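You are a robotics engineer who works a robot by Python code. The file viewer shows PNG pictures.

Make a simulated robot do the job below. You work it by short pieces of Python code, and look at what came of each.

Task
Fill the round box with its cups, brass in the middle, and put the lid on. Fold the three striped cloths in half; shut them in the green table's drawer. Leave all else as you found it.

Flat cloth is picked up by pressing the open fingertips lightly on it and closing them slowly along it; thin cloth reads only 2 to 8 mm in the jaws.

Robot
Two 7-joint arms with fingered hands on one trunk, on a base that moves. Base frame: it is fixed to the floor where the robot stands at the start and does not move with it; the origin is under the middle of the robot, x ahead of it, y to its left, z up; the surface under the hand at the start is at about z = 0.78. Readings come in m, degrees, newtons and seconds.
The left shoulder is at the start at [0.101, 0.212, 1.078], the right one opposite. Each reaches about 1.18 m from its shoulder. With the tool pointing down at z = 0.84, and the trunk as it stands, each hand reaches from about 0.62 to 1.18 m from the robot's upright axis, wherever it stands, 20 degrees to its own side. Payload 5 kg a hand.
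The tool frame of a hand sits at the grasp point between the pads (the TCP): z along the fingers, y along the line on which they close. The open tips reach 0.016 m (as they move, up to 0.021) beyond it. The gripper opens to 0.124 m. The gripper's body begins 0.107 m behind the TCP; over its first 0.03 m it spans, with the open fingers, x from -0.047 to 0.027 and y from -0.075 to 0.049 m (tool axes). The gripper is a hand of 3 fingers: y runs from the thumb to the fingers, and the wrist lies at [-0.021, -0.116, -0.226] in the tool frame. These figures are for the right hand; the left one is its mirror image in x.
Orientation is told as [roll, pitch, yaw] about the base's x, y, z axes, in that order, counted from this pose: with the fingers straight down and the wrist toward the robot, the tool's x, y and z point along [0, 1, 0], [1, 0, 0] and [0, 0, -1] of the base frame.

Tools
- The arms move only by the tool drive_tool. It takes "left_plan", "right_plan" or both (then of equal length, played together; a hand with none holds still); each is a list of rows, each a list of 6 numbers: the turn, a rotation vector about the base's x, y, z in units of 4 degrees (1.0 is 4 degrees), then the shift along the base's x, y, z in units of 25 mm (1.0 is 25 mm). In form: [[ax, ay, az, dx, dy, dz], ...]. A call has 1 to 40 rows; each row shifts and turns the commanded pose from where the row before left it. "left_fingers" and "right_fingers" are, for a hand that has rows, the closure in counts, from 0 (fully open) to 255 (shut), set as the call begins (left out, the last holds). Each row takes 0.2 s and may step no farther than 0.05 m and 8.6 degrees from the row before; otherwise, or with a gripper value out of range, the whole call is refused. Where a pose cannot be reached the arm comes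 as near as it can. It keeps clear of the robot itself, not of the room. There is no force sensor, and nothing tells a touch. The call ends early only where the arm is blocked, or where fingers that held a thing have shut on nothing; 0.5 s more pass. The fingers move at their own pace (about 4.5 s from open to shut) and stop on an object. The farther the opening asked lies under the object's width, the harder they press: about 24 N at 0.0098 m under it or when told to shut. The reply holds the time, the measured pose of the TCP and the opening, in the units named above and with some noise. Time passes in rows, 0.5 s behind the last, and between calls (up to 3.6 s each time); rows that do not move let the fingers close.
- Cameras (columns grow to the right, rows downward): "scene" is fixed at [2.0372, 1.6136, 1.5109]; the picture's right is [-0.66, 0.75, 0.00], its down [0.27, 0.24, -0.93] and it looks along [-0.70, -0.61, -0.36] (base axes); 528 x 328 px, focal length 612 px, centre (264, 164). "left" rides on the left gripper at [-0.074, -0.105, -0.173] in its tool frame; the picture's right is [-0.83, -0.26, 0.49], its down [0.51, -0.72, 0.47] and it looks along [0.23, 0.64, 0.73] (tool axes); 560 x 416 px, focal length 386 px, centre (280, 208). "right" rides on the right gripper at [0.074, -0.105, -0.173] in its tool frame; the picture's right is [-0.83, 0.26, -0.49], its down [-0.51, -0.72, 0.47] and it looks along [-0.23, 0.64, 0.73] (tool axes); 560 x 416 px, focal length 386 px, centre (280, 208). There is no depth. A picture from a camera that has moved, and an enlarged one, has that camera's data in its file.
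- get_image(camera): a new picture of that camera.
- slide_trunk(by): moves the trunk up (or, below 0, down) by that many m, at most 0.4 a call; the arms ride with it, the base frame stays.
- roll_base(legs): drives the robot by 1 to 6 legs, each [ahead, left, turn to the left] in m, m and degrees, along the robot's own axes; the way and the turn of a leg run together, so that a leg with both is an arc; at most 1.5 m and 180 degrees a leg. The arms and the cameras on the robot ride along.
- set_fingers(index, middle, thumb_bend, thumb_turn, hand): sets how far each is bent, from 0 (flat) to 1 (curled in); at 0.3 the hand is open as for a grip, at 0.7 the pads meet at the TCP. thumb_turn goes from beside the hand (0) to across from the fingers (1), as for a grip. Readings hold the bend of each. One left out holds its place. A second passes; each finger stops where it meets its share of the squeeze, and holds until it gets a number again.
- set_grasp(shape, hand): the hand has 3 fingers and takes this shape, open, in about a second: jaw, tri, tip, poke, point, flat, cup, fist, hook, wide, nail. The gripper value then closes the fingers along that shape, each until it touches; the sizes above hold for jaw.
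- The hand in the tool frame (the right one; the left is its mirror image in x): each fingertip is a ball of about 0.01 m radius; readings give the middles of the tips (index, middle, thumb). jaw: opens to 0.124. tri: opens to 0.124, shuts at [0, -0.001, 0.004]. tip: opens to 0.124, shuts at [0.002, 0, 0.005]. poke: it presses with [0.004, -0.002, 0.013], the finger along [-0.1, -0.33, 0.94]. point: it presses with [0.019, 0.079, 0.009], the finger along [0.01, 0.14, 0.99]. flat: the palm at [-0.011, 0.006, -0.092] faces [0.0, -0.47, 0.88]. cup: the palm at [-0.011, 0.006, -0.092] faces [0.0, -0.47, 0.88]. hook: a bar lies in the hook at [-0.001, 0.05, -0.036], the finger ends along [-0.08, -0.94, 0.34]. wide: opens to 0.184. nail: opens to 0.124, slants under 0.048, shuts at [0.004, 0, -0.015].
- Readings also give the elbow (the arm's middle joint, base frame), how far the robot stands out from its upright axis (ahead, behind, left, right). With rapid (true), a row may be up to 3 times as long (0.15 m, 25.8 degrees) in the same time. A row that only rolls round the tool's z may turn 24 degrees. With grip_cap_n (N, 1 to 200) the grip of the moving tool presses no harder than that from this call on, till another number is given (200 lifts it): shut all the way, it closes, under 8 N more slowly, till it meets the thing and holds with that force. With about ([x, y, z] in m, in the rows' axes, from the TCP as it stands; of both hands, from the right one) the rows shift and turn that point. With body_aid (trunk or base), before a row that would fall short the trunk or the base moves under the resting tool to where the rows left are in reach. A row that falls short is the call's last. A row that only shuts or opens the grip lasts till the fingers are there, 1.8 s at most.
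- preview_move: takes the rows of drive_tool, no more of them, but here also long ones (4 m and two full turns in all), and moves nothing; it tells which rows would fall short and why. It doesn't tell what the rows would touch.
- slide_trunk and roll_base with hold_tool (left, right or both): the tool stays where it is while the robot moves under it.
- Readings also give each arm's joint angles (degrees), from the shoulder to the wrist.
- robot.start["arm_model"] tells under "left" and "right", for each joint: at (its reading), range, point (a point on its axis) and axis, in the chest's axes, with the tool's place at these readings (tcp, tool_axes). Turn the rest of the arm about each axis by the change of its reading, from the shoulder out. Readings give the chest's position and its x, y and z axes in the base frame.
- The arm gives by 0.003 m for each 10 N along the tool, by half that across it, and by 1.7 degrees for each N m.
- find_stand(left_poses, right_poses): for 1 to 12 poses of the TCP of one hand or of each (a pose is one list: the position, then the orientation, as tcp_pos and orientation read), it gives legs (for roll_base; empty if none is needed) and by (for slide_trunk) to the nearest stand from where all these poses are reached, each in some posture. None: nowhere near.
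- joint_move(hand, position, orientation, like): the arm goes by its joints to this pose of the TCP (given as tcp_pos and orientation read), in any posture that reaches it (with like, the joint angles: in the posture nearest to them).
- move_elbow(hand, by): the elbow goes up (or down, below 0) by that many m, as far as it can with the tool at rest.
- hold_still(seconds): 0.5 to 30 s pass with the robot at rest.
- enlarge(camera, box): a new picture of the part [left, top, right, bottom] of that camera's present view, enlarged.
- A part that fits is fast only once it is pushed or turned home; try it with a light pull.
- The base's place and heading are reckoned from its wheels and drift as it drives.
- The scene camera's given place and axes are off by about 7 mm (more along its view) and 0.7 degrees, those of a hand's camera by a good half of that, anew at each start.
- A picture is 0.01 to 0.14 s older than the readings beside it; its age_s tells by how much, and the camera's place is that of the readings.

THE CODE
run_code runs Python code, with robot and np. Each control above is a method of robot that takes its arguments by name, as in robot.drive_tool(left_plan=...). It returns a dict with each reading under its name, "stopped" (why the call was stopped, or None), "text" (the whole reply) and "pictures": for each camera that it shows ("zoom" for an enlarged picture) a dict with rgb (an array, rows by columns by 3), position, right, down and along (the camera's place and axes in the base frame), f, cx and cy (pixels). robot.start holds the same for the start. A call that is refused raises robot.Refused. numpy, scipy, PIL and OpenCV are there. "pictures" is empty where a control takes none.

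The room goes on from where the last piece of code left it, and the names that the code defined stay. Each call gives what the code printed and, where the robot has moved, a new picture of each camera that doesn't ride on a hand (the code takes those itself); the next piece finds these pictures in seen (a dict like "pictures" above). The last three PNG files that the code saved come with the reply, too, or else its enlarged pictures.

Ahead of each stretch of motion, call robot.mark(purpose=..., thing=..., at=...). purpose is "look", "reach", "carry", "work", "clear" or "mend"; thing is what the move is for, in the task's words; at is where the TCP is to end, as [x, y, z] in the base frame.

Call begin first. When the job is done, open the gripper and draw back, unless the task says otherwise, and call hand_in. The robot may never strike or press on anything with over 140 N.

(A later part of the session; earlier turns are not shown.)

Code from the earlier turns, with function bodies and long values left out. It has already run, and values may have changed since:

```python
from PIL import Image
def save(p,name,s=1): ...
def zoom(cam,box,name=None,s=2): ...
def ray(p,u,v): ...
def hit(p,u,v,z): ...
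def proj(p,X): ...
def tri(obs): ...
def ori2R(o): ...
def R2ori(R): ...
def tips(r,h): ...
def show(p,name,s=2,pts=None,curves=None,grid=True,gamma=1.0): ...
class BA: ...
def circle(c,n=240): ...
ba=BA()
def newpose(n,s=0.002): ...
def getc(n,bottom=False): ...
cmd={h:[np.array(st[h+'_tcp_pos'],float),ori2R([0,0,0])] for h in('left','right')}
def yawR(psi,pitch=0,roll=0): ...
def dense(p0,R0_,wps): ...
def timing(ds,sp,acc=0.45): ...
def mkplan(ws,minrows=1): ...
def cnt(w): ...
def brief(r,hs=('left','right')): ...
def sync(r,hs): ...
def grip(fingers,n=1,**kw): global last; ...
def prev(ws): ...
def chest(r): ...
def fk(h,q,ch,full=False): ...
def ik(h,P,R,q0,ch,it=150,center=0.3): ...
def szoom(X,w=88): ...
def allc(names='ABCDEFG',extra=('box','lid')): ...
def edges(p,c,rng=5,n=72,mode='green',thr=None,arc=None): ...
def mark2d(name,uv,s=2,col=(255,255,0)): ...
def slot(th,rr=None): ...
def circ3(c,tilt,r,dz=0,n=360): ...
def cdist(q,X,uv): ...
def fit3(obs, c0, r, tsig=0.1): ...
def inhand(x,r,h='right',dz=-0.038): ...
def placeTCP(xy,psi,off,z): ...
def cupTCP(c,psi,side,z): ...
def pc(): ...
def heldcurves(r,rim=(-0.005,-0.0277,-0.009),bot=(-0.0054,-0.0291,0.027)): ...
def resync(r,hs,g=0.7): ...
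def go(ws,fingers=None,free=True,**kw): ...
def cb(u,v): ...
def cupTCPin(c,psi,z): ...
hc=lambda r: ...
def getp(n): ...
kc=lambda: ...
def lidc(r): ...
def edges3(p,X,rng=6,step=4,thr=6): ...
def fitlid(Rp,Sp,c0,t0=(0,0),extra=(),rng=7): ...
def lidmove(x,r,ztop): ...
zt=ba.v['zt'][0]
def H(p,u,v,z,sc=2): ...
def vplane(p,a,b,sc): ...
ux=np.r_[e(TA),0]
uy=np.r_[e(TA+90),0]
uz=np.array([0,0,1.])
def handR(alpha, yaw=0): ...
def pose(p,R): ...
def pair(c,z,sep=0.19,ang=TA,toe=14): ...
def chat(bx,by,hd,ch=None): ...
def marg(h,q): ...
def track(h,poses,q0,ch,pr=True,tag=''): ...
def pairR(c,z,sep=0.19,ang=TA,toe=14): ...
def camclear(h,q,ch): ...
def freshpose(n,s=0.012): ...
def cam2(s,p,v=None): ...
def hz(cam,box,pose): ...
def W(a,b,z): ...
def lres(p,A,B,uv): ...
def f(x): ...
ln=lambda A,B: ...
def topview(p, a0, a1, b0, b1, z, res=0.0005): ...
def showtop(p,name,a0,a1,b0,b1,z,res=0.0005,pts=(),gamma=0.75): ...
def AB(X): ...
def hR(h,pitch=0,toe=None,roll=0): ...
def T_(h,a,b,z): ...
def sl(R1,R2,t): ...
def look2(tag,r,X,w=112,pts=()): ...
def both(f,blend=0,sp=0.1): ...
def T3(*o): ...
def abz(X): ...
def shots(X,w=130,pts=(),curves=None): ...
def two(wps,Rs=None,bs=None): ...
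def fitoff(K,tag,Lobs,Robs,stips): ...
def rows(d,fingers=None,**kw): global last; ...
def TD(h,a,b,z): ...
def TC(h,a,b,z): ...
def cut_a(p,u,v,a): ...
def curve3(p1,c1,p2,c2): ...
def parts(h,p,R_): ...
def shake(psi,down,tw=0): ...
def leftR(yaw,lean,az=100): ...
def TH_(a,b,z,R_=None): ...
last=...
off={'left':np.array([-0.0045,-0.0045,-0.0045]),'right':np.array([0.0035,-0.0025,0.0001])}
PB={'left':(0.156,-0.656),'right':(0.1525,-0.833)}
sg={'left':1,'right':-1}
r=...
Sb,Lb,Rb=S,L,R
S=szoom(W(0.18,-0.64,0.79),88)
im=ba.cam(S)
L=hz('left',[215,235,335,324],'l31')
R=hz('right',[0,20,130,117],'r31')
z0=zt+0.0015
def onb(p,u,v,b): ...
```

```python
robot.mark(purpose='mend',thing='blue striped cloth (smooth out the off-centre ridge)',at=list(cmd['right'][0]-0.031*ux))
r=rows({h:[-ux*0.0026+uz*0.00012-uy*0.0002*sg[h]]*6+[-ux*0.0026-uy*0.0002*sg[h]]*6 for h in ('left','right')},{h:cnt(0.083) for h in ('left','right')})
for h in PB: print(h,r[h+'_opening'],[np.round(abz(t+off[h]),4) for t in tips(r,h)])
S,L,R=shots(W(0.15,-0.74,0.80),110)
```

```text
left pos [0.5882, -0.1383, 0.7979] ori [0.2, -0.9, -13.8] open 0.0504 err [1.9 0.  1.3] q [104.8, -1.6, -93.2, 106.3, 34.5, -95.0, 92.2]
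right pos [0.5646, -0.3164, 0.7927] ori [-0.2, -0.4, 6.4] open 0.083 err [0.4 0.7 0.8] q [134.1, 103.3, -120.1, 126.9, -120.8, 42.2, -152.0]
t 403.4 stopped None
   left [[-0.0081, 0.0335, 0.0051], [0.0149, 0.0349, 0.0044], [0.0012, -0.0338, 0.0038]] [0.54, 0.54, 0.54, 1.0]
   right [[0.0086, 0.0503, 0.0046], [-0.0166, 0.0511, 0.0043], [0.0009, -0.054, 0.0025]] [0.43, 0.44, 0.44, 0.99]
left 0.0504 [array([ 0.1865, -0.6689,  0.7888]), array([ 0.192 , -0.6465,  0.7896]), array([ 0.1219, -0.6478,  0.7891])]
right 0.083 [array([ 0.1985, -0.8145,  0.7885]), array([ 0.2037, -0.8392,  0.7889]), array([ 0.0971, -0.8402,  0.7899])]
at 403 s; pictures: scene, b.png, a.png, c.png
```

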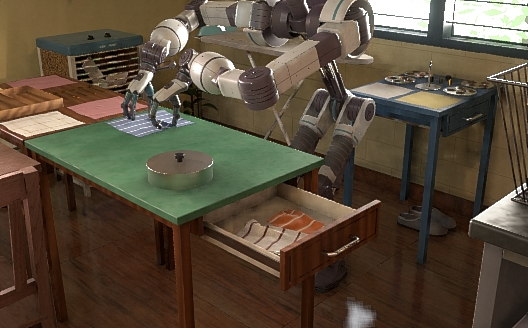

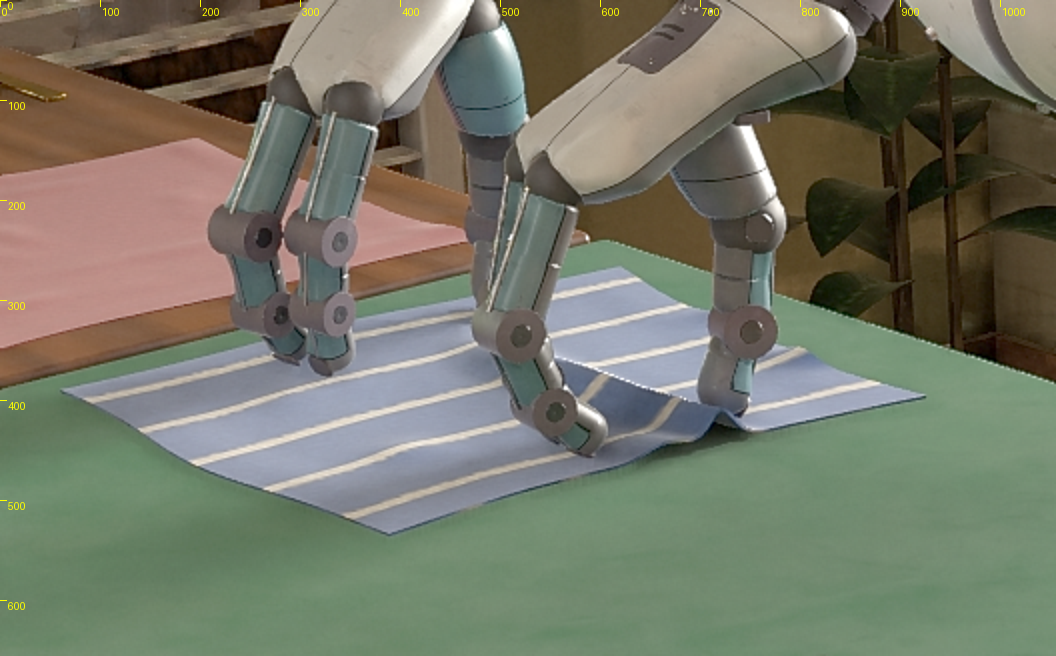

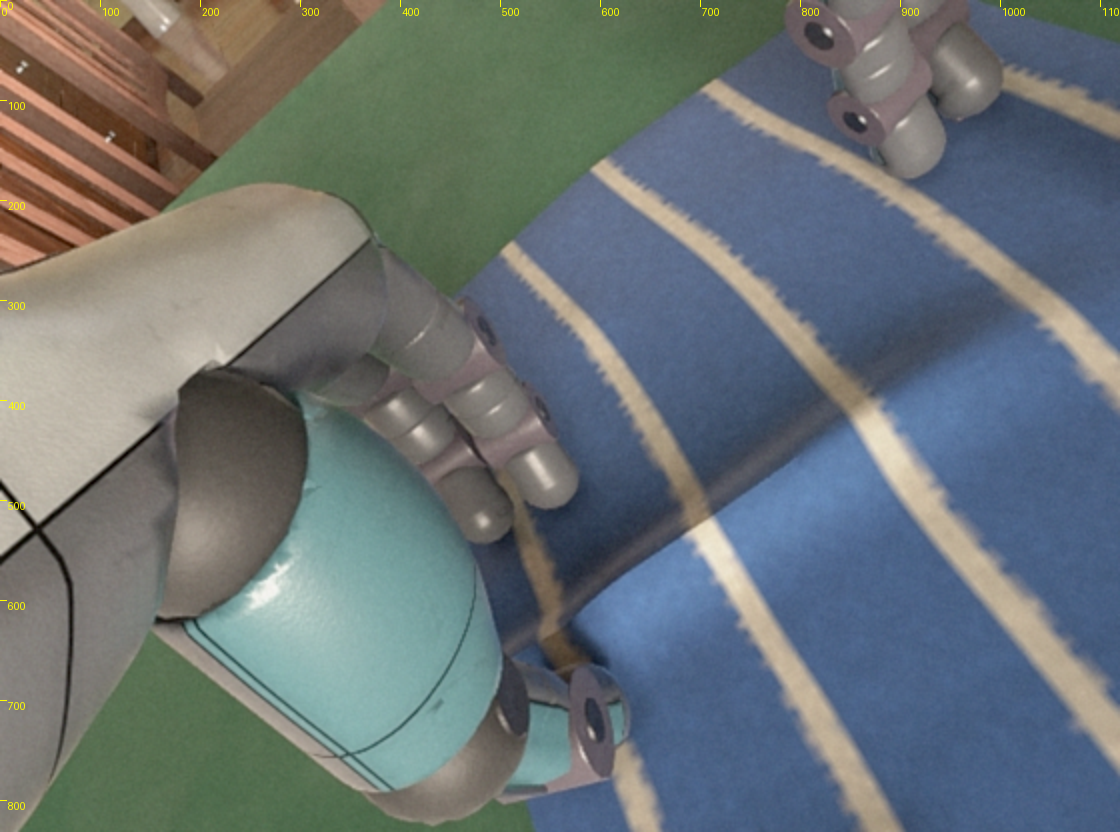

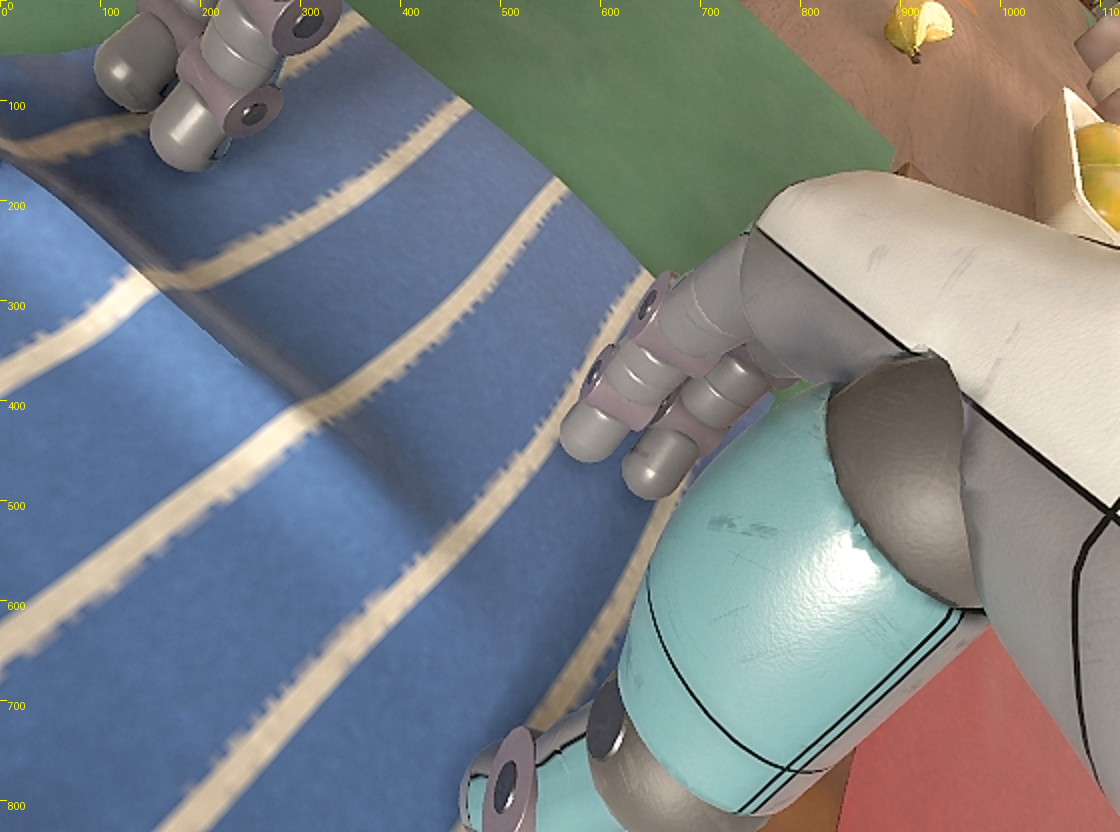

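```python
Sb,Lb,Rb=S,L,R
for nm,(u,v) in dict(NL=(925,397),FL=(388,535),FR=(61,391),NR=(622,267),n1=(880,382),n2=(803,348),n4=(686,304),n5=(641,279),f1=(343,517),f2=(265,490),f3=(193,465),f4=(139,432),f5=(84,401),foot=(748,430)).items():
    print(nm,np.round(abz(H(Sb,u,v,z0)),4))
g=robot.get_image(camera='left'); print({k:v for k,v in g.items() if k in('clock','left_opening','left_fingertips','left_bend','left_tcp_pos','right_opening')})
for nm,o in {'s2apex':[(Lb,700,515),(Rb,150,280)],'s3apex':[(Lb,858,405),(Rb,312,412)]}.items():
    X,er=T3(*o); print(nm,np.round(abz(X),4),er)
```

```text
NL [ 0.0521 -0.6072  0.7798]
FL [ 0.3061 -0.6219  0.7798]
FR [ 0.2939 -0.8709  0.7798]
NR [ 0.0242 -0.8486  0.7798]
n1 [ 0.0519 -0.6364  0.7798]
n2 [ 0.0443 -0.6966  0.7798]
n4 [ 0.0392 -0.7833  0.7798]
n5 [ 0.0296 -0.8277  0.7798]
f1 [ 0.3058 -0.6523  0.7798]
f2 [ 0.3081 -0.7018  0.7798]
f3 [ 0.3103 -0.7488  0.7798]
f4 [ 0.3018 -0.8007  0.7798]
f5 [ 0.2947 -0.8523  0.7798]
foot [ 0.1296 -0.6251  0.7798]
{}
s2apex [ 0.1451 -0.6992  0.7894] [0.2 0.2]
s3apex [ 0.1471 -0.7489  0.7827] [0.8 0.8]
at 403 s; pictures: none, as the robot has not moved
```

```python
pr=robot.preview_move(left_plan=[[0.]*6],right_plan=[[0.]*6]); print(pr['text'])
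print([np.round(t,3) for t in tips(last,'left')]); print(cmd['left'][0],cmd['right'][0])
print(last['text'][-700:])
```

```text
every row is in reach
left fingertips at the last pose, as now bent (base frame): [[0.618, -0.155, 0.792], [0.625, -0.133, 0.793], [0.554, -0.13, 0.793]]
right fingertips at the last pose, as now bent (base frame): [[0.614, -0.302, 0.787], [0.617, -0.326, 0.788], [0.511, -0.321, 0.788]]
[array([ 0.619, -0.154,  0.793]), array([ 0.626, -0.132,  0.794]), array([ 0.556, -0.129,  0.794])]
[ 0.5863 -0.1383  0.7966] [ 0.5642 -0.3171  0.7919]
ht_orientation: [-0.2, -0.4, 6.4]
right_opening: 0.083
right_shape: jaw
right_bend: [0.43, 0.44, 0.44, 0.99]
right_fingertips: [[0.0086, 0.0503, 0.0046], [-0.0166, 0.0511, 0.0043], [0.0009, -0.054, 0.0025]]
right_joint angles: [134.1, 103.3, -120.1, 126.9, -120.8, 42.2, -152.0]
right_elbow: [0.0481, -0.502, 1.126]
left joints allow a turn about the tool's z of: [250.0, -80.0]
right joints allow a turn about the tool's z of: [340.0, -10.0]
trunk travel left (down, up): [-0.352, 0.211]
robot x, y, heading: [0.0414, 0.1821, -0.6]
stands out: [0.63, 0.28, 0.28, 0.77]
chest position: [0.1125, 0.1817, 1.1707]
chest axes: [[0.8442, -0.0085, -0.536], [0.0098, 1.0, -0.0003], [0.5359, -0.005, 0.8442]]
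at 403 s; pictures: scene
```

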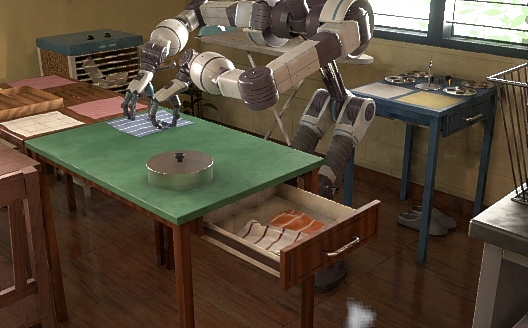

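```python
robot.mark(purpose='mend',thing='blue striped cloth (smooth out the last of the ridge)',at=list(cmd['left'][0]-0.009*ux))
r=rows({'left':[uz*0.0008-ux*0.001]+[-ux*0.002]*4+[np.zeros(3)],
        'right':[uz*0.003,uz*0.005,uz*0.004+ux*0.004,ux*0.009,ux*0.009,ux*0.007]},{'left':cnt(0.07),'right':cnt(0.083)})
for h in PB: print(h,r[h+'_opening'],[np.round(abz(t+off[h]),4) for t in tips(r,h)])
S,L,R=shots(W(0.15,-0.74,0.80),110)
```

```text
left pos [0.5767, -0.138, 0.798] ori [0.2, -0.7, -13.8] open 0.061 err [-0.7 -0.2  0.6] q [104.5, -1.8, -93.2, 107.4, 34.5, -96.1, 92.9]
right pos [0.5937, -0.3178, 0.8028] ori [-0.1, -0.7, 6.4] open 0.0822 err [ 0.5  1.1 -1.1] q [135.2, 99.9, -119.6, 124.3, -119.0, 42.6, -151.5]
t 405.8 stopped None
   left [[-0.008, 0.039, 0.0053], [0.0153, 0.0397, 0.0045], [0.0, -0.0407, 0.0042]] [0.5, 0.51, 0.5, 1.0]
   right [[0.0086, 0.0503, 0.0046], [-0.0166, 0.0511, 0.0043], [0.0003, -0.053, 0.0028]] [0.43, 0.44, 0.44, 0.99]
left 0.061 [array([ 0.1805, -0.6702,  0.7886]), array([ 0.1853, -0.6474,  0.7895]), array([ 0.1034, -0.6482,  0.7888])]
right 0.0822 [array([ 0.2276, -0.8141,  0.7989]), array([ 0.2328, -0.8387,  0.7993]), array([ 0.1273, -0.8402,  0.7995])]
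at 406 s; pictures: scene, b.png, a.png, c.png
```

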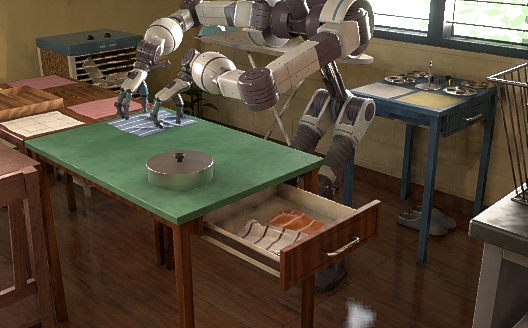

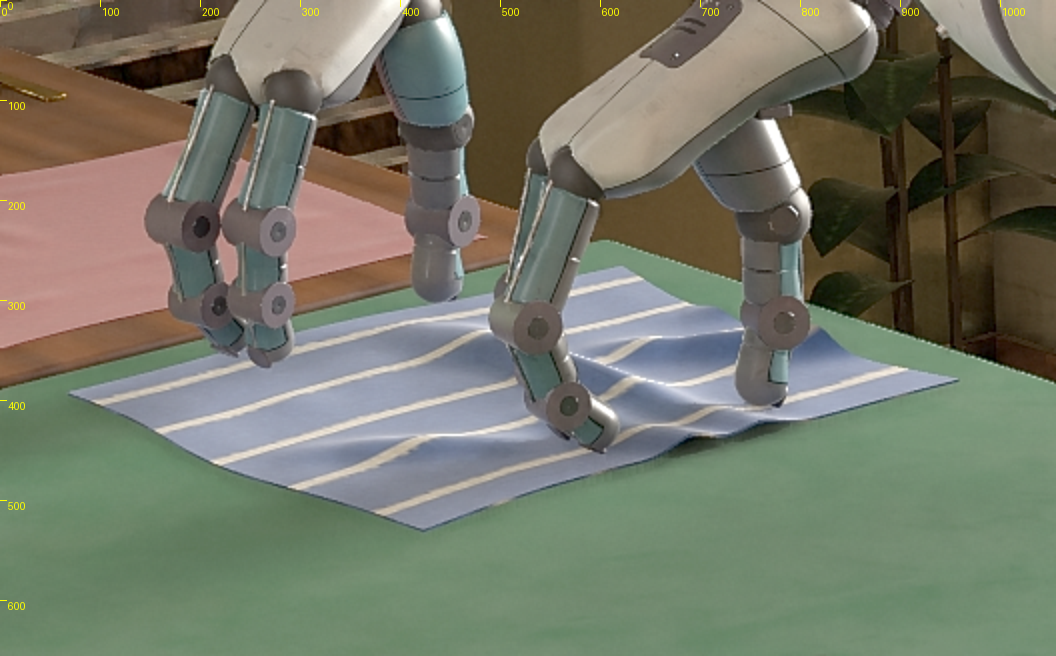

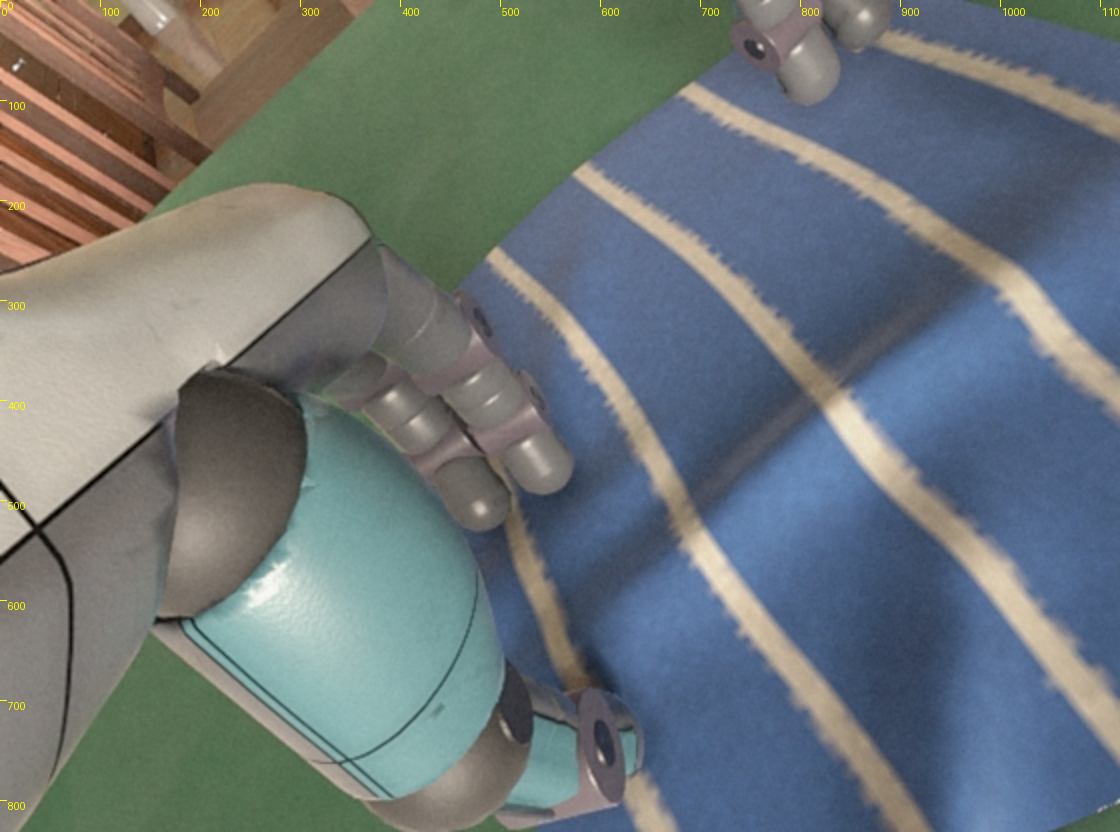

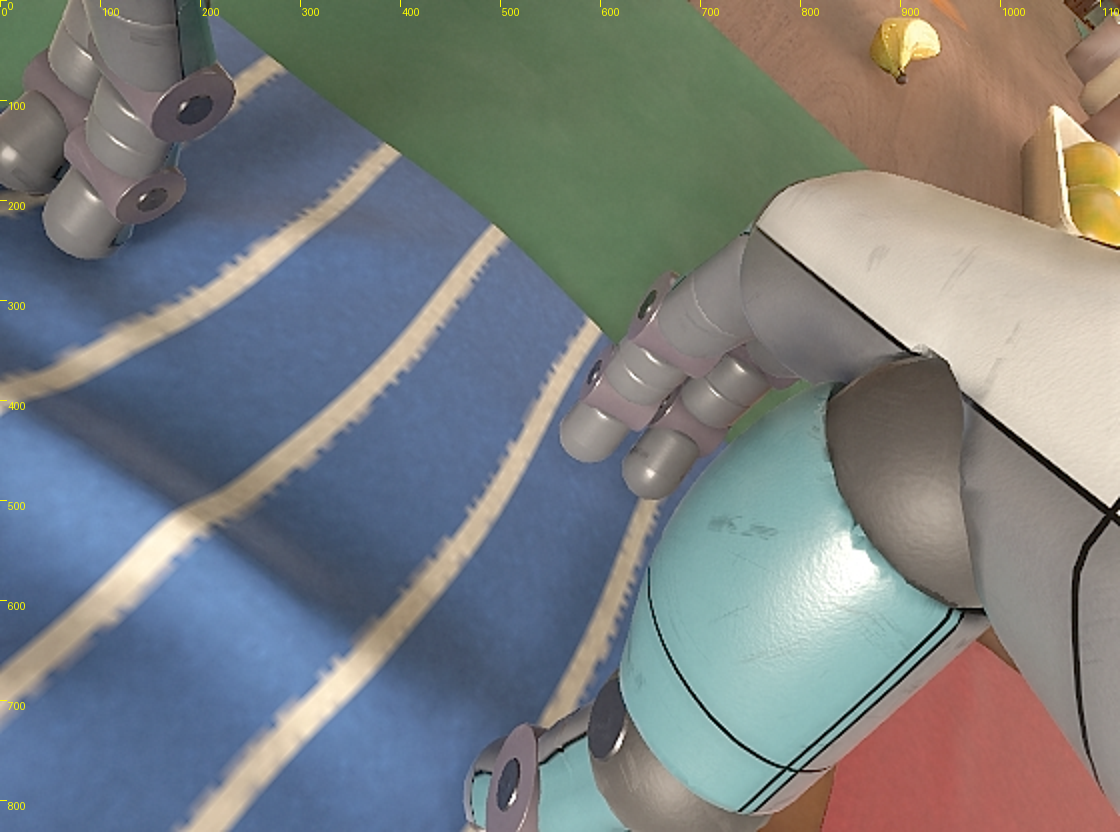

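```python
Sb,Lb,Rb=S,L,R
P_={nm:abz(H(Sb,u,v,z0)) for nm,(u,v) in dict(NL=(959,380),FL=(423,530),FR=(68,394),NR=(625,267),n1=(906,368),n4=(688,304),n5=(643,279),f1=(376,513),f2=(288,488),f3=(213,463),f4=(157,431),f5=(92,403)).items()}
for k,v in P_.items(): print(k,np.round(v,4))
for a_,b_ in (('NL','FL'),('n1','f1'),('n4','f4'),('n5','f5'),('NR','FR')): print(a_,np.round((P_[a_]+P_[b_])/2,4),round(np.linalg.norm(P_[a_]-P_[b_]),4))
for nm,(p,u,v) in dict(f2L=(Lb,492,254),f3L=(Lb,580,168),f4L=(Lb,685,90),f1R=(Rb,275,60),f2R=(Rb,395,148),f3R=(Rb,500,228),f4R=(Rb,594,323)).items(): print(nm,np.round(abz(H(p,u,v,z0)),4))
print([np.round(abz(cmd[h][0]+off[h]),4) for h in cmd])
```

```text
NL [ 0.0275 -0.6148  0.7798]
FL [ 0.2933 -0.6171  0.7798]
FR [ 0.2941 -0.8653  0.7798]
NR [ 0.0233 -0.8477  0.7798]
n1 [ 0.0321 -0.6435  0.7798]
n4 [ 0.0386 -0.7827  0.7798]
n5 [ 0.029  -0.8271  0.7798]
f1 [ 0.2941 -0.647   0.7798]
f2 [ 0.3005 -0.6973  0.7798]
f3 [ 0.3034 -0.7452  0.7798]
f4 [ 0.296  -0.7965  0.7798]
f5 [ 0.2939 -0.8476  0.7798]
NL [ 0.1604 -0.616   0.7798] 0.2658
n1 [ 0.1631 -0.6452  0.7798] 0.262
n4 [ 0.1673 -0.7896  0.7798] 0.2578
n5 [ 0.1614 -0.8374  0.7798] 0.2657
NR [ 0.1587 -0.8565  0.7798] 0.2714
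f2L [ 0.297  -0.694   0.7798]
f3L [ 0.3029 -0.7442  0.7798]
f4L [ 0.2966 -0.7949  0.7798]
f1R [ 0.2943 -0.6471  0.7798]
f2R [ 0.2994 -0.6985  0.7798]
f3R [ 0.3026 -0.7471  0.7798]
f4R [ 0.2947 -0.7981  0.7798]
[array([ 0.1441, -0.6551,  0.7929]), array([ 0.1791, -0.8324,  0.804 ])]
at 406 s; pictures: none, as the robot has not moved
```

```python
PB={'left':(0.185,-0.652),'right':(0.1825,-0.826)}
robot.mark(purpose='mend',thing='blue striped cloth (set the thumbs just short of the midline)',at=list(T_('right',*PB['right'],0.7928)))
ws={'left':[(T_('left',0.146,-0.655,0.808),None,0.008,0.05),(T_('left',*PB['left'],0.808),None,0.008,0.06),(T_('left',*PB['left'],0.799),None,0.002,0.04),(T_('left',*PB['left'],0.7928),None,0,0.018)],
    'right':[(T_('right',0.180,-0.830,0.804),None,0.008,0.05),(T_('right',*PB['right'],0.803),None,0.004,0.06),(T_('right',*PB['right'],0.799),None,0.002,0.04),(T_('right',*PB['right'],0.7928),None,0,0.018)]}
r=go(ws,{h:cnt(0.061) for h in ws},free=False)
for h in PB: print(h,r[h+'_opening'],r[h+'_fingertips'],[np.round(abz(t+off[h]),4) for t in tips(r,h)])
S,L,R=shots(W(0.16,-0.74,0.80),110)
```

```text
left pos [0.6191, -0.1372, 0.7982] ori [0.2, -0.9, -13.8] open 0.0612 err [0.7 0.  0.9] q [105.0, -0.7, -92.2, 103.4, 34.8, -92.4, 89.2]
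right pos [0.5975, -0.3114, 0.7934] ori [-0.1, -0.6, 6.4] open 0.0602 err [0.5 1.3 0.7] q [134.2, 98.5, -120.3, 124.0, -121.1, 41.5, -149.0]
t 407.7 stopped None
left 0.0612 [[-0.008, 0.039, 0.0053], [0.0153, 0.0397, 0.0045], [0.0, -0.0407, 0.0042]] [array([ 0.2227, -0.6667,  0.789 ]), array([ 0.2275, -0.6439,  0.7899]), array([ 0.1457, -0.6447,  0.7889])]
right 0.0602 [[0.0083, 0.0394, 0.0045], [-0.0149, 0.0412, 0.0046], [0.0011, -0.0412, 0.0036]] [array([ 0.2203, -0.8096,  0.7894]), array([ 0.2261, -0.8322,  0.7894]), array([ 0.1422, -0.8307,  0.7895])]
at 408 s; pictures: scene, b.png, a.png, c.png
```

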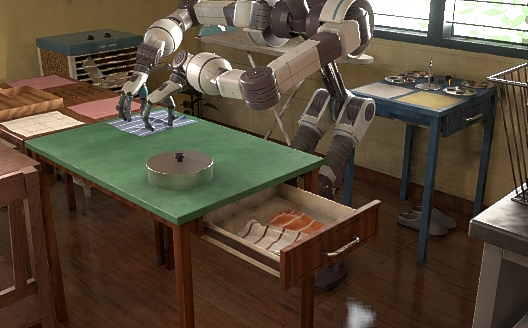

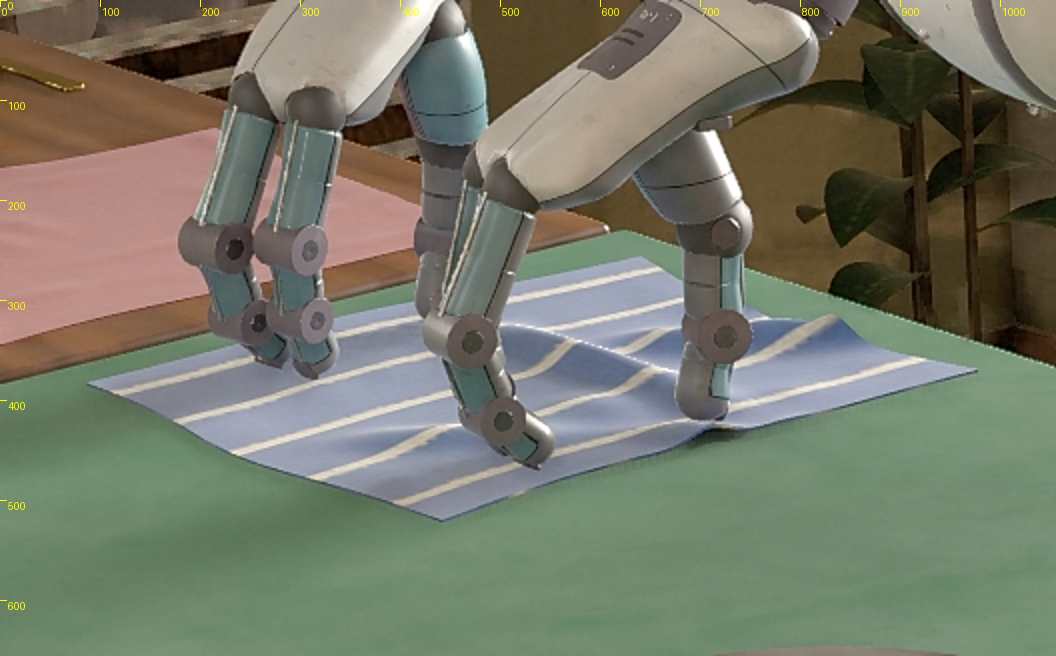

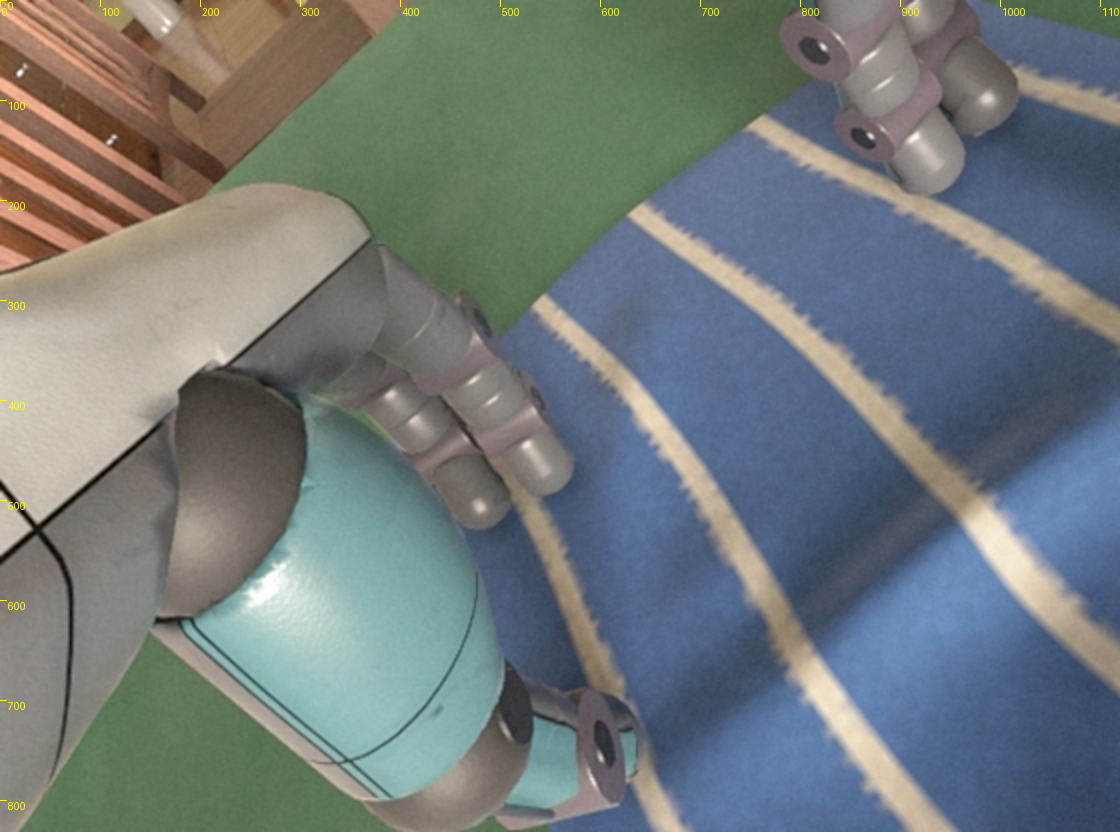

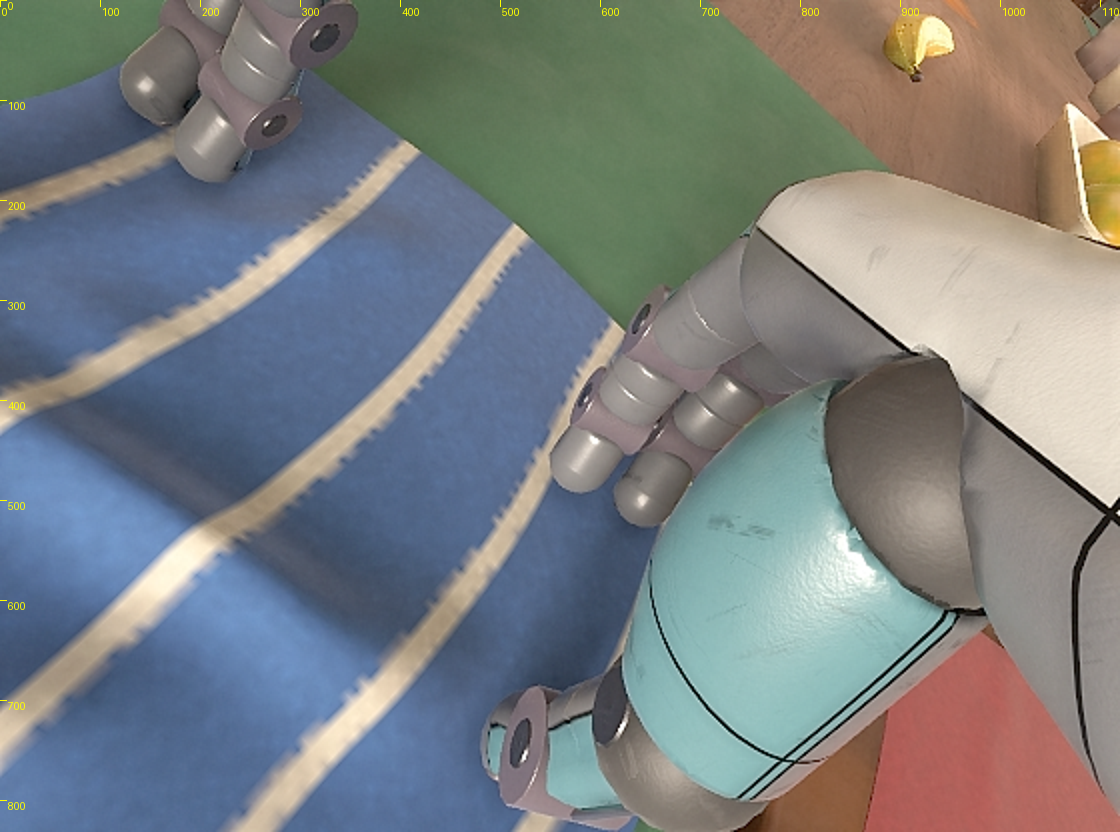

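```python
robot.mark(purpose='work',thing='blue striped cloth (pinch its midline)',at=list(cmd['right'][0]+0.02*ux+[0,0,-0.0015]))
r=rows({h:[ux*0.0026-uz*0.001]+[ux*0.0026-uz*0.0001+uy*0.0002*sg[h]]*6+[ux*0.001] for h in ('left','right')},{h:cnt(0.026) for h in ('left','right')})
for h in PB: print(h,r[h+'_opening'],[np.round(abz(t+off[h]),4) for t in tips(r,h)])
S,L,R=shots(W(0.19,-0.73,0.80),100)
```

```text
left pos [0.638, -0.1377, 0.7969] ori [0.2, -0.9, -13.7] open 0.0172 err [ 0.4 -0.5  1.2] q [105.7, -0.4, -92.1, 101.3, 35.3, -90.5, 88.0]
right pos [0.617, -0.3139, 0.792] ori [-0.1, -0.7, 6.4] open 0.016 err [0.9 1.2 0.9] q [133.7, 96.0, -119.9, 121.7, -120.4, 40.6, -148.6]
t 409.8 stopped None
   left [[-0.0086, 0.0115, 0.0044], [0.0148, 0.0148, 0.0029], [-0.0013, -0.0167, 0.002]] [0.7, 0.68, 0.64, 1.0]
   right [[0.0079, 0.0099, 0.0043], [-0.0151, 0.0137, 0.0042], [0.0003, -0.0166, 0.0024]] [0.7, 0.68, 0.64, 1.0]
left 0.0172 [array([ 0.2145, -0.6617,  0.7882]), array([ 0.2218, -0.6393,  0.7898]), array([ 0.188 , -0.6496,  0.7901])]
right 0.016 [array([ 0.211 , -0.8164,  0.7879]), array([ 0.2187, -0.8384,  0.7881]), array([ 0.1862, -0.8285,  0.7895])]
at 410 s; pictures: scene, b.png, a.png, c.png
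```

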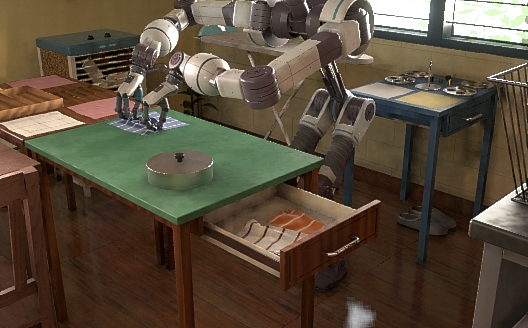

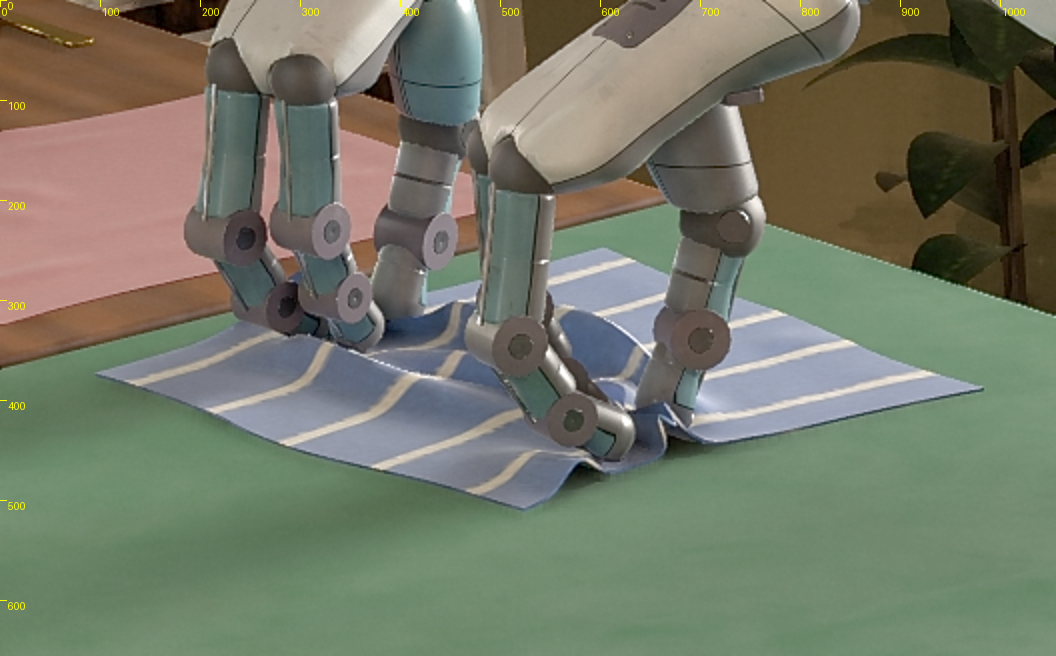

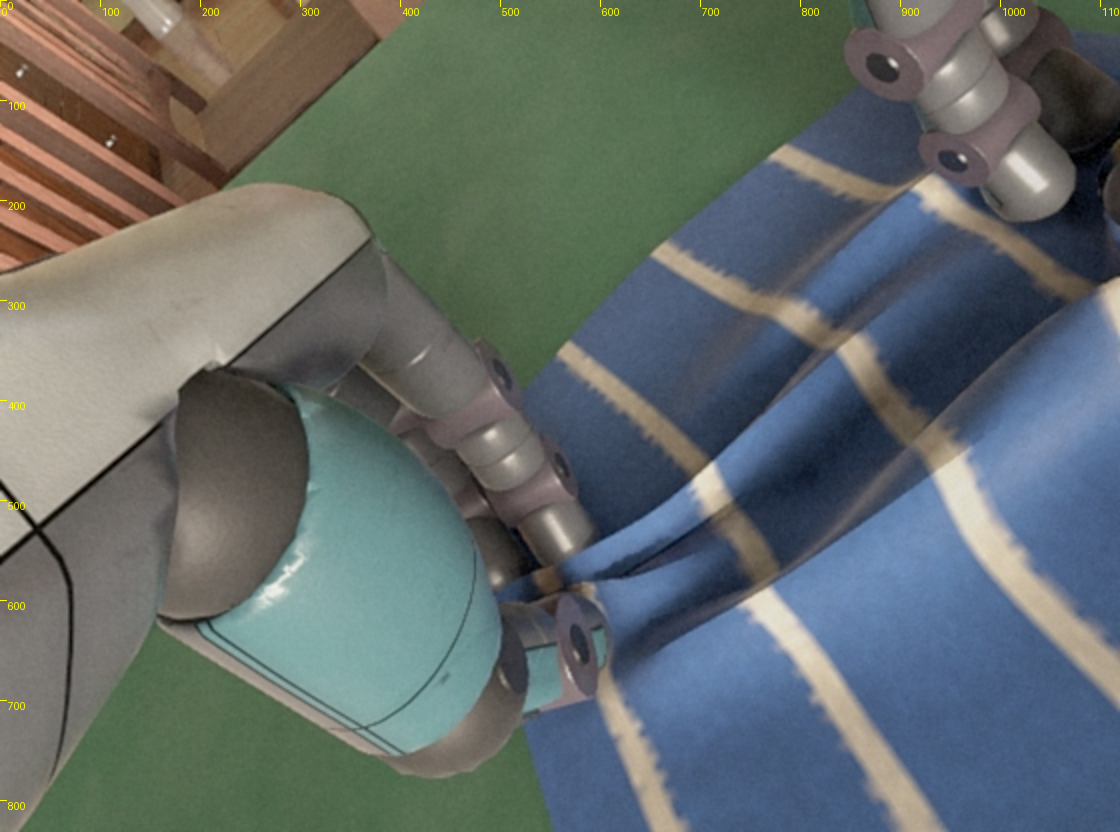

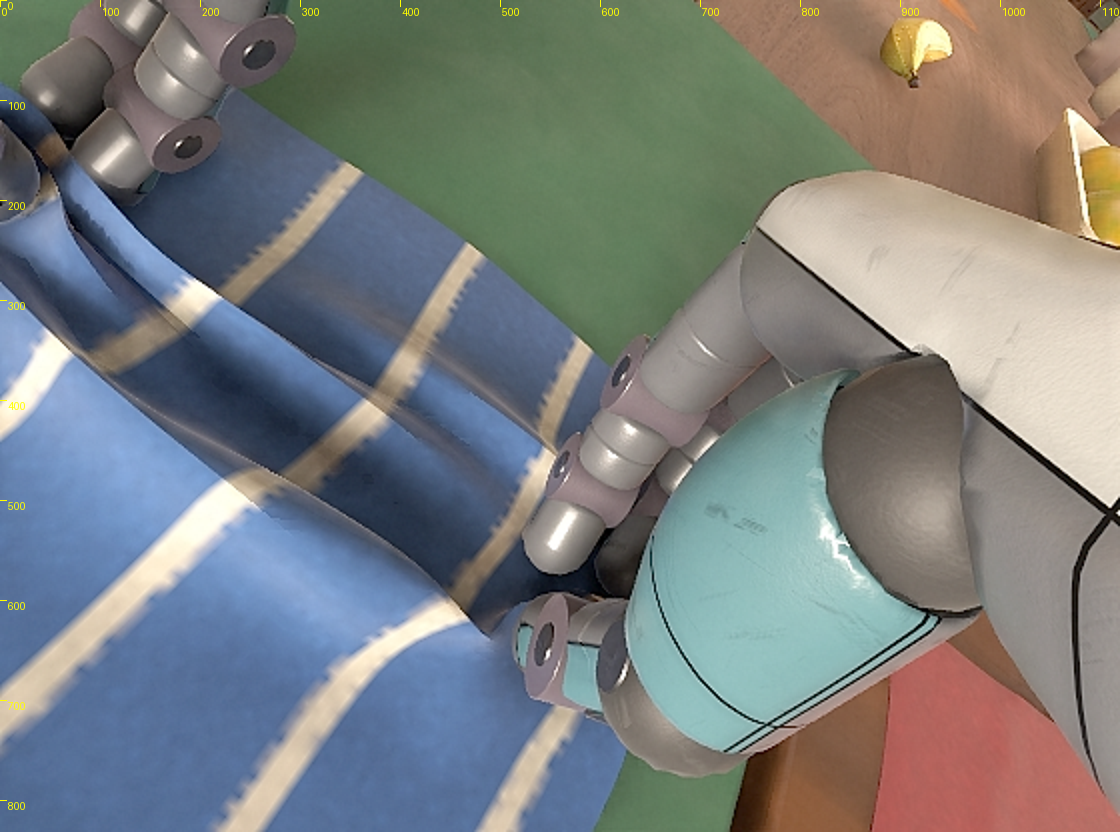

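```python
Sb,Lb,Rb=S,L,R
P_={nm:abz(H(Sb,u,v,z0)) for nm,(u,v) in dict(NL=(984,388),FL=(524,509),FR=(96,374),NR=(605,248),n1=(932,373),n2=(852,343),n3=(781,312),n5=(630,258),f1=(470,492),f2=(375,467),f3=(280,443),f4=(208,410),f5=(131,383)).items()}
for k,v in P_.items(): print(k,np.round(v,4))
for nm,o in {'A s2':[(Lb,760,592),(Rb,62,345)],'A s3':[(Lb,945,455),(Rb,250,485)],'A s4':[(Lb,1112,288),(Rb,452,608)],
             'B s2':[(Lb,705,475),(Rb,200,290)],'B s3':[(Lb,840,342),(Rb,375,403)],'C s3':[(Lb,790,305),(Rb,412,350)],'C s4':[(Lb,925,182),(Rb,545,455)]}.items():
    X,er=T3(*o); print(nm,np.round(abz(X),4),er)
S=szoom(W(0.2,-0.64,0.79),88); show(ba.cam(S),'b.png',gamma=0.6)
Image.open('b.png').crop((330,200,858,528)).resize((1056,656),Image.LANCZOS).save('b.png')
L=hz('left',[215,235,365,346],'l31'); show(ba.cam(L),'a.png',gamma=0.5)
R=hz('right',[200,235,350,346],'r31'); show(ba.cam(R),'c.png',gamma=0.5)
```

```text
NL [ 0.0784 -0.607   0.7798]
FL [ 0.2782 -0.6161  0.7798]
FR [ 0.2975 -0.8598  0.7798]
NR [ 0.0677 -0.8563  0.7798]
n1 [ 0.0803 -0.6352  0.7798]
n2 [ 0.0778 -0.6863  0.7798]
n3 [ 0.072  -0.7373  0.7798]
n5 [ 0.0691 -0.8379  0.7798]
f1 [ 0.2805 -0.6452  0.7798]
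f2 [ 0.2879 -0.6928  0.7798]
f3 [ 0.2961 -0.7406  0.7798]
f4 [ 0.2927 -0.7924  0.7798]
f5 [ 0.2945 -0.8409  0.7798]
A s2 [ 0.1671 -0.6963  0.7931] [0.9 0.9]
A s3 [ 0.1656 -0.7468  0.7962] [1. 1.]
A s4 [ 0.1762 -0.8012  0.7885] [0.1 0.1]
B s2 [ 0.2025 -0.7029  0.7906] [0.6 0.6]
B s3 [ 0.2131 -0.7534  0.7847] [0.1 0.1]
C s3 [ 0.2317 -0.7513  0.7888] [0.9 0.9]
C s4 [ 0.2335 -0.8004  0.7894] [0.7 0.7]
at 410 s; pictures: b.png, a.png, c.png
```

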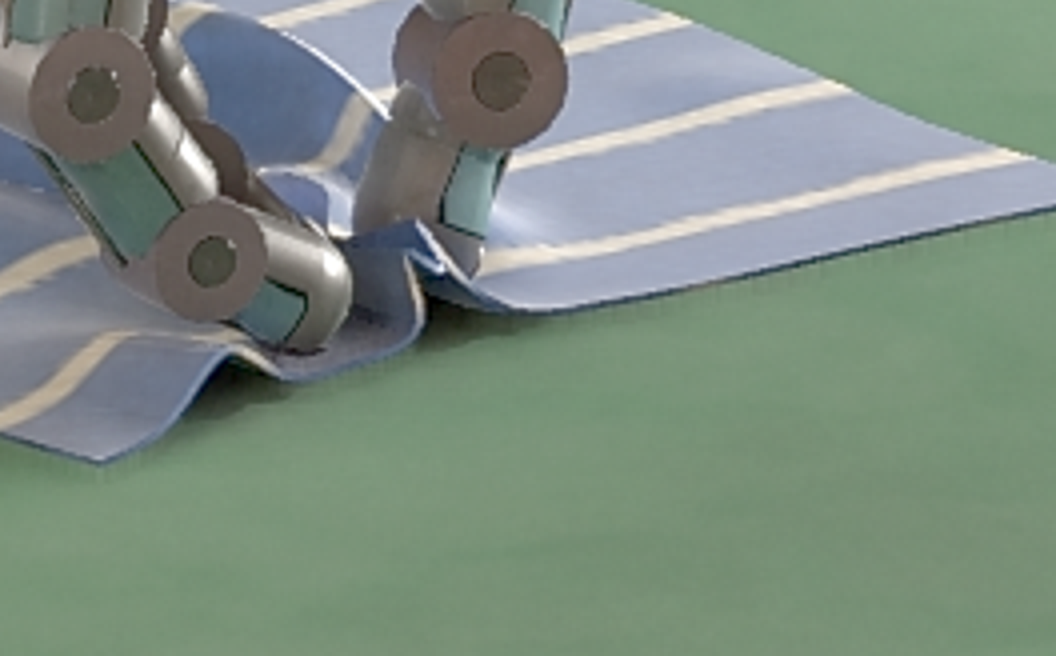

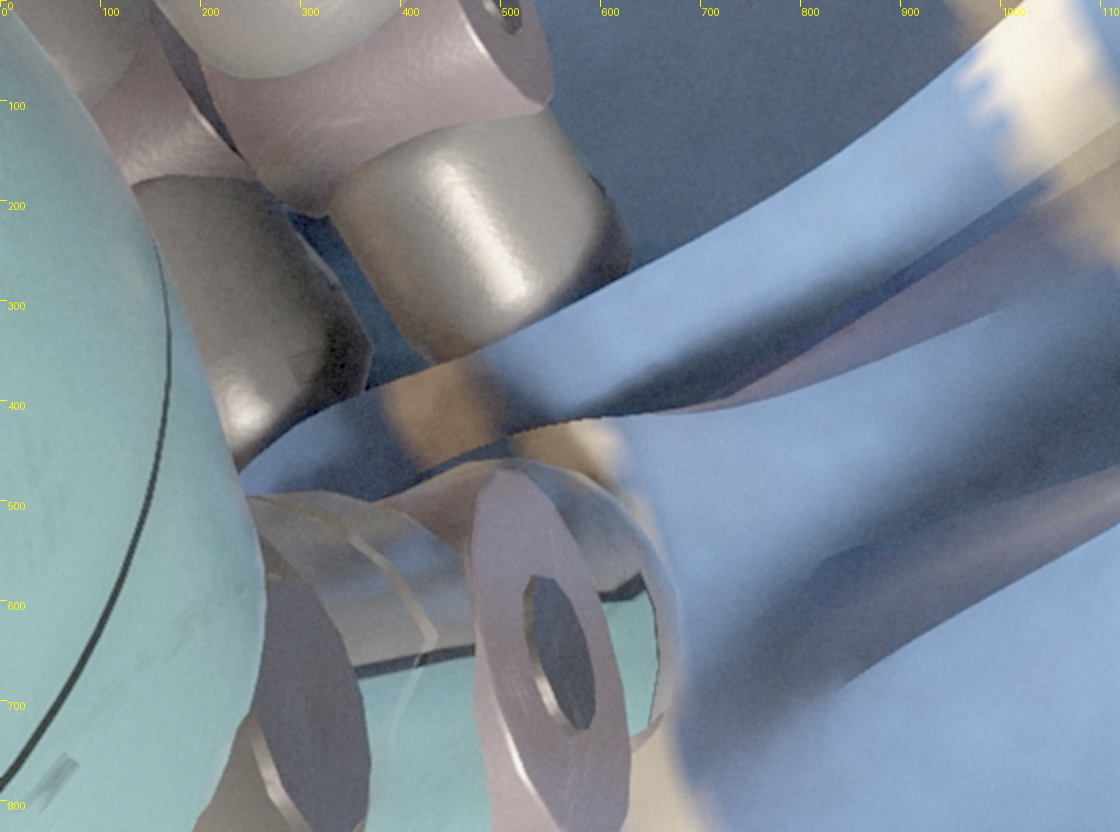

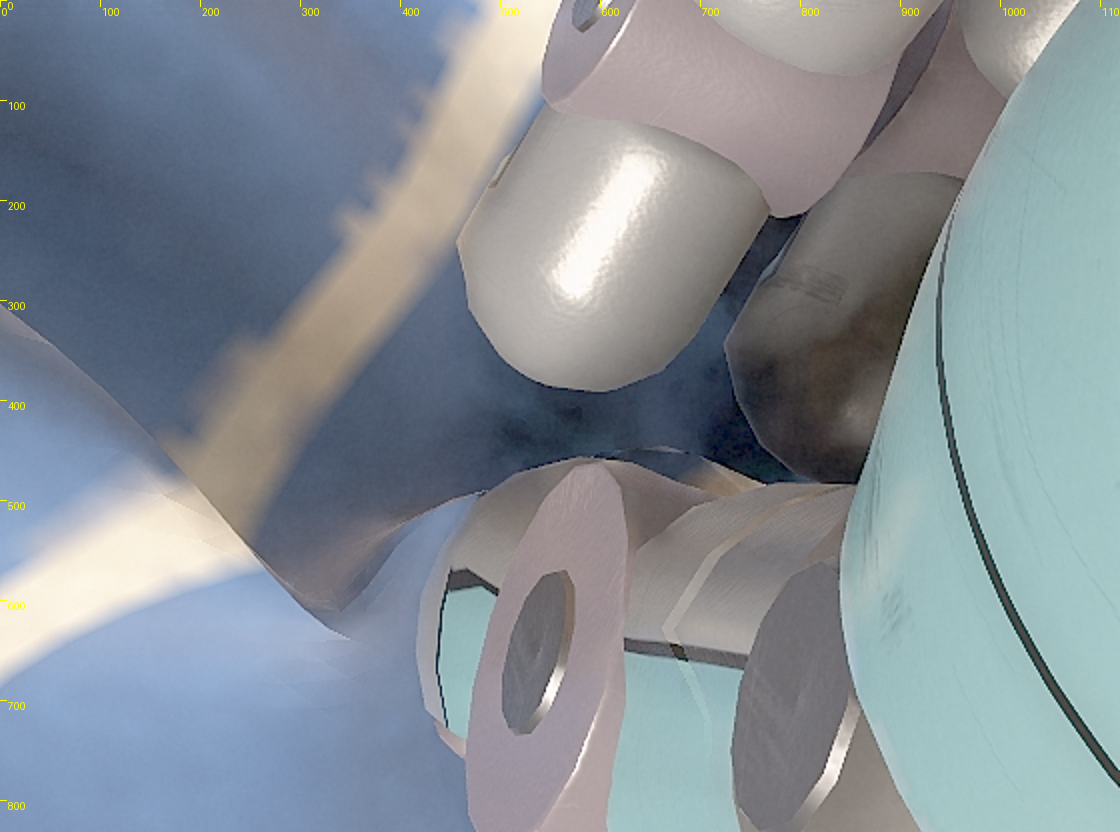

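```python
robot.mark(purpose='work',thing='blue striped cloth (pinch its midline with the left hand)',at=list(cmd['left'][0]))
r=rows({'left':[-uz*0.0002]*4+[np.zeros(3)]*3,
        'right':[uz*0.004,uz*0.008,uz*0.010,uz*0.010-ux*0.004,uz*0.008-ux*0.006,uz*0.004-ux*0.006,-ux*0.003]},{'left':255,'right':cnt(0.045)})
for h in PB: print(h,r[h+'_opening'],[np.round(abz(t+off[h]),4) for t in tips(r,h)])
S,L,R=shots(W(0.19,-0.73,0.80),100)
```

```text
left pos [0.6383, -0.1389, 0.798] ori [0.1, -1.0, -13.8] open 0.0026 err [ 0.7 -1.7  3.1] q [105.6, -0.4, -92.1, 101.3, 35.2, -90.3, 88.0]
right pos [0.597, -0.3134, 0.8345] ori [-0.1, -0.8, 6.4] open 0.0432 err [-0.1  0.5 -0.6] q [138.7, 100.4, -118.4, 125.5, -116.0, 46.8, -153.0]
t 411.7 stopped None
   left [[-0.0072, 0.0071, 0.0043], [0.0148, 0.0062, 0.0039], [-0.0003, -0.013, 0.0019]] [0.7, 0.71, 0.67, 1.0]
   right [[0.008, 0.0318, 0.0052], [-0.0143, 0.0318, 0.0059], [0.0, -0.0334, 0.0044]] [0.55, 0.55, 0.56, 1.0]
left 0.0026 [array([ 0.2108, -0.6608,  0.7893]), array([ 0.2138, -0.639 ,  0.7897]), array([ 0.1922, -0.6504,  0.7914])]
right 0.0432 [array([ 0.2126, -0.8133,  0.8298]), array([ 0.2164, -0.8352,  0.8292]), array([ 0.1497, -0.8325,  0.8297])]
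at 412 s; pictures: scene, b.png, a.png, c.png
```

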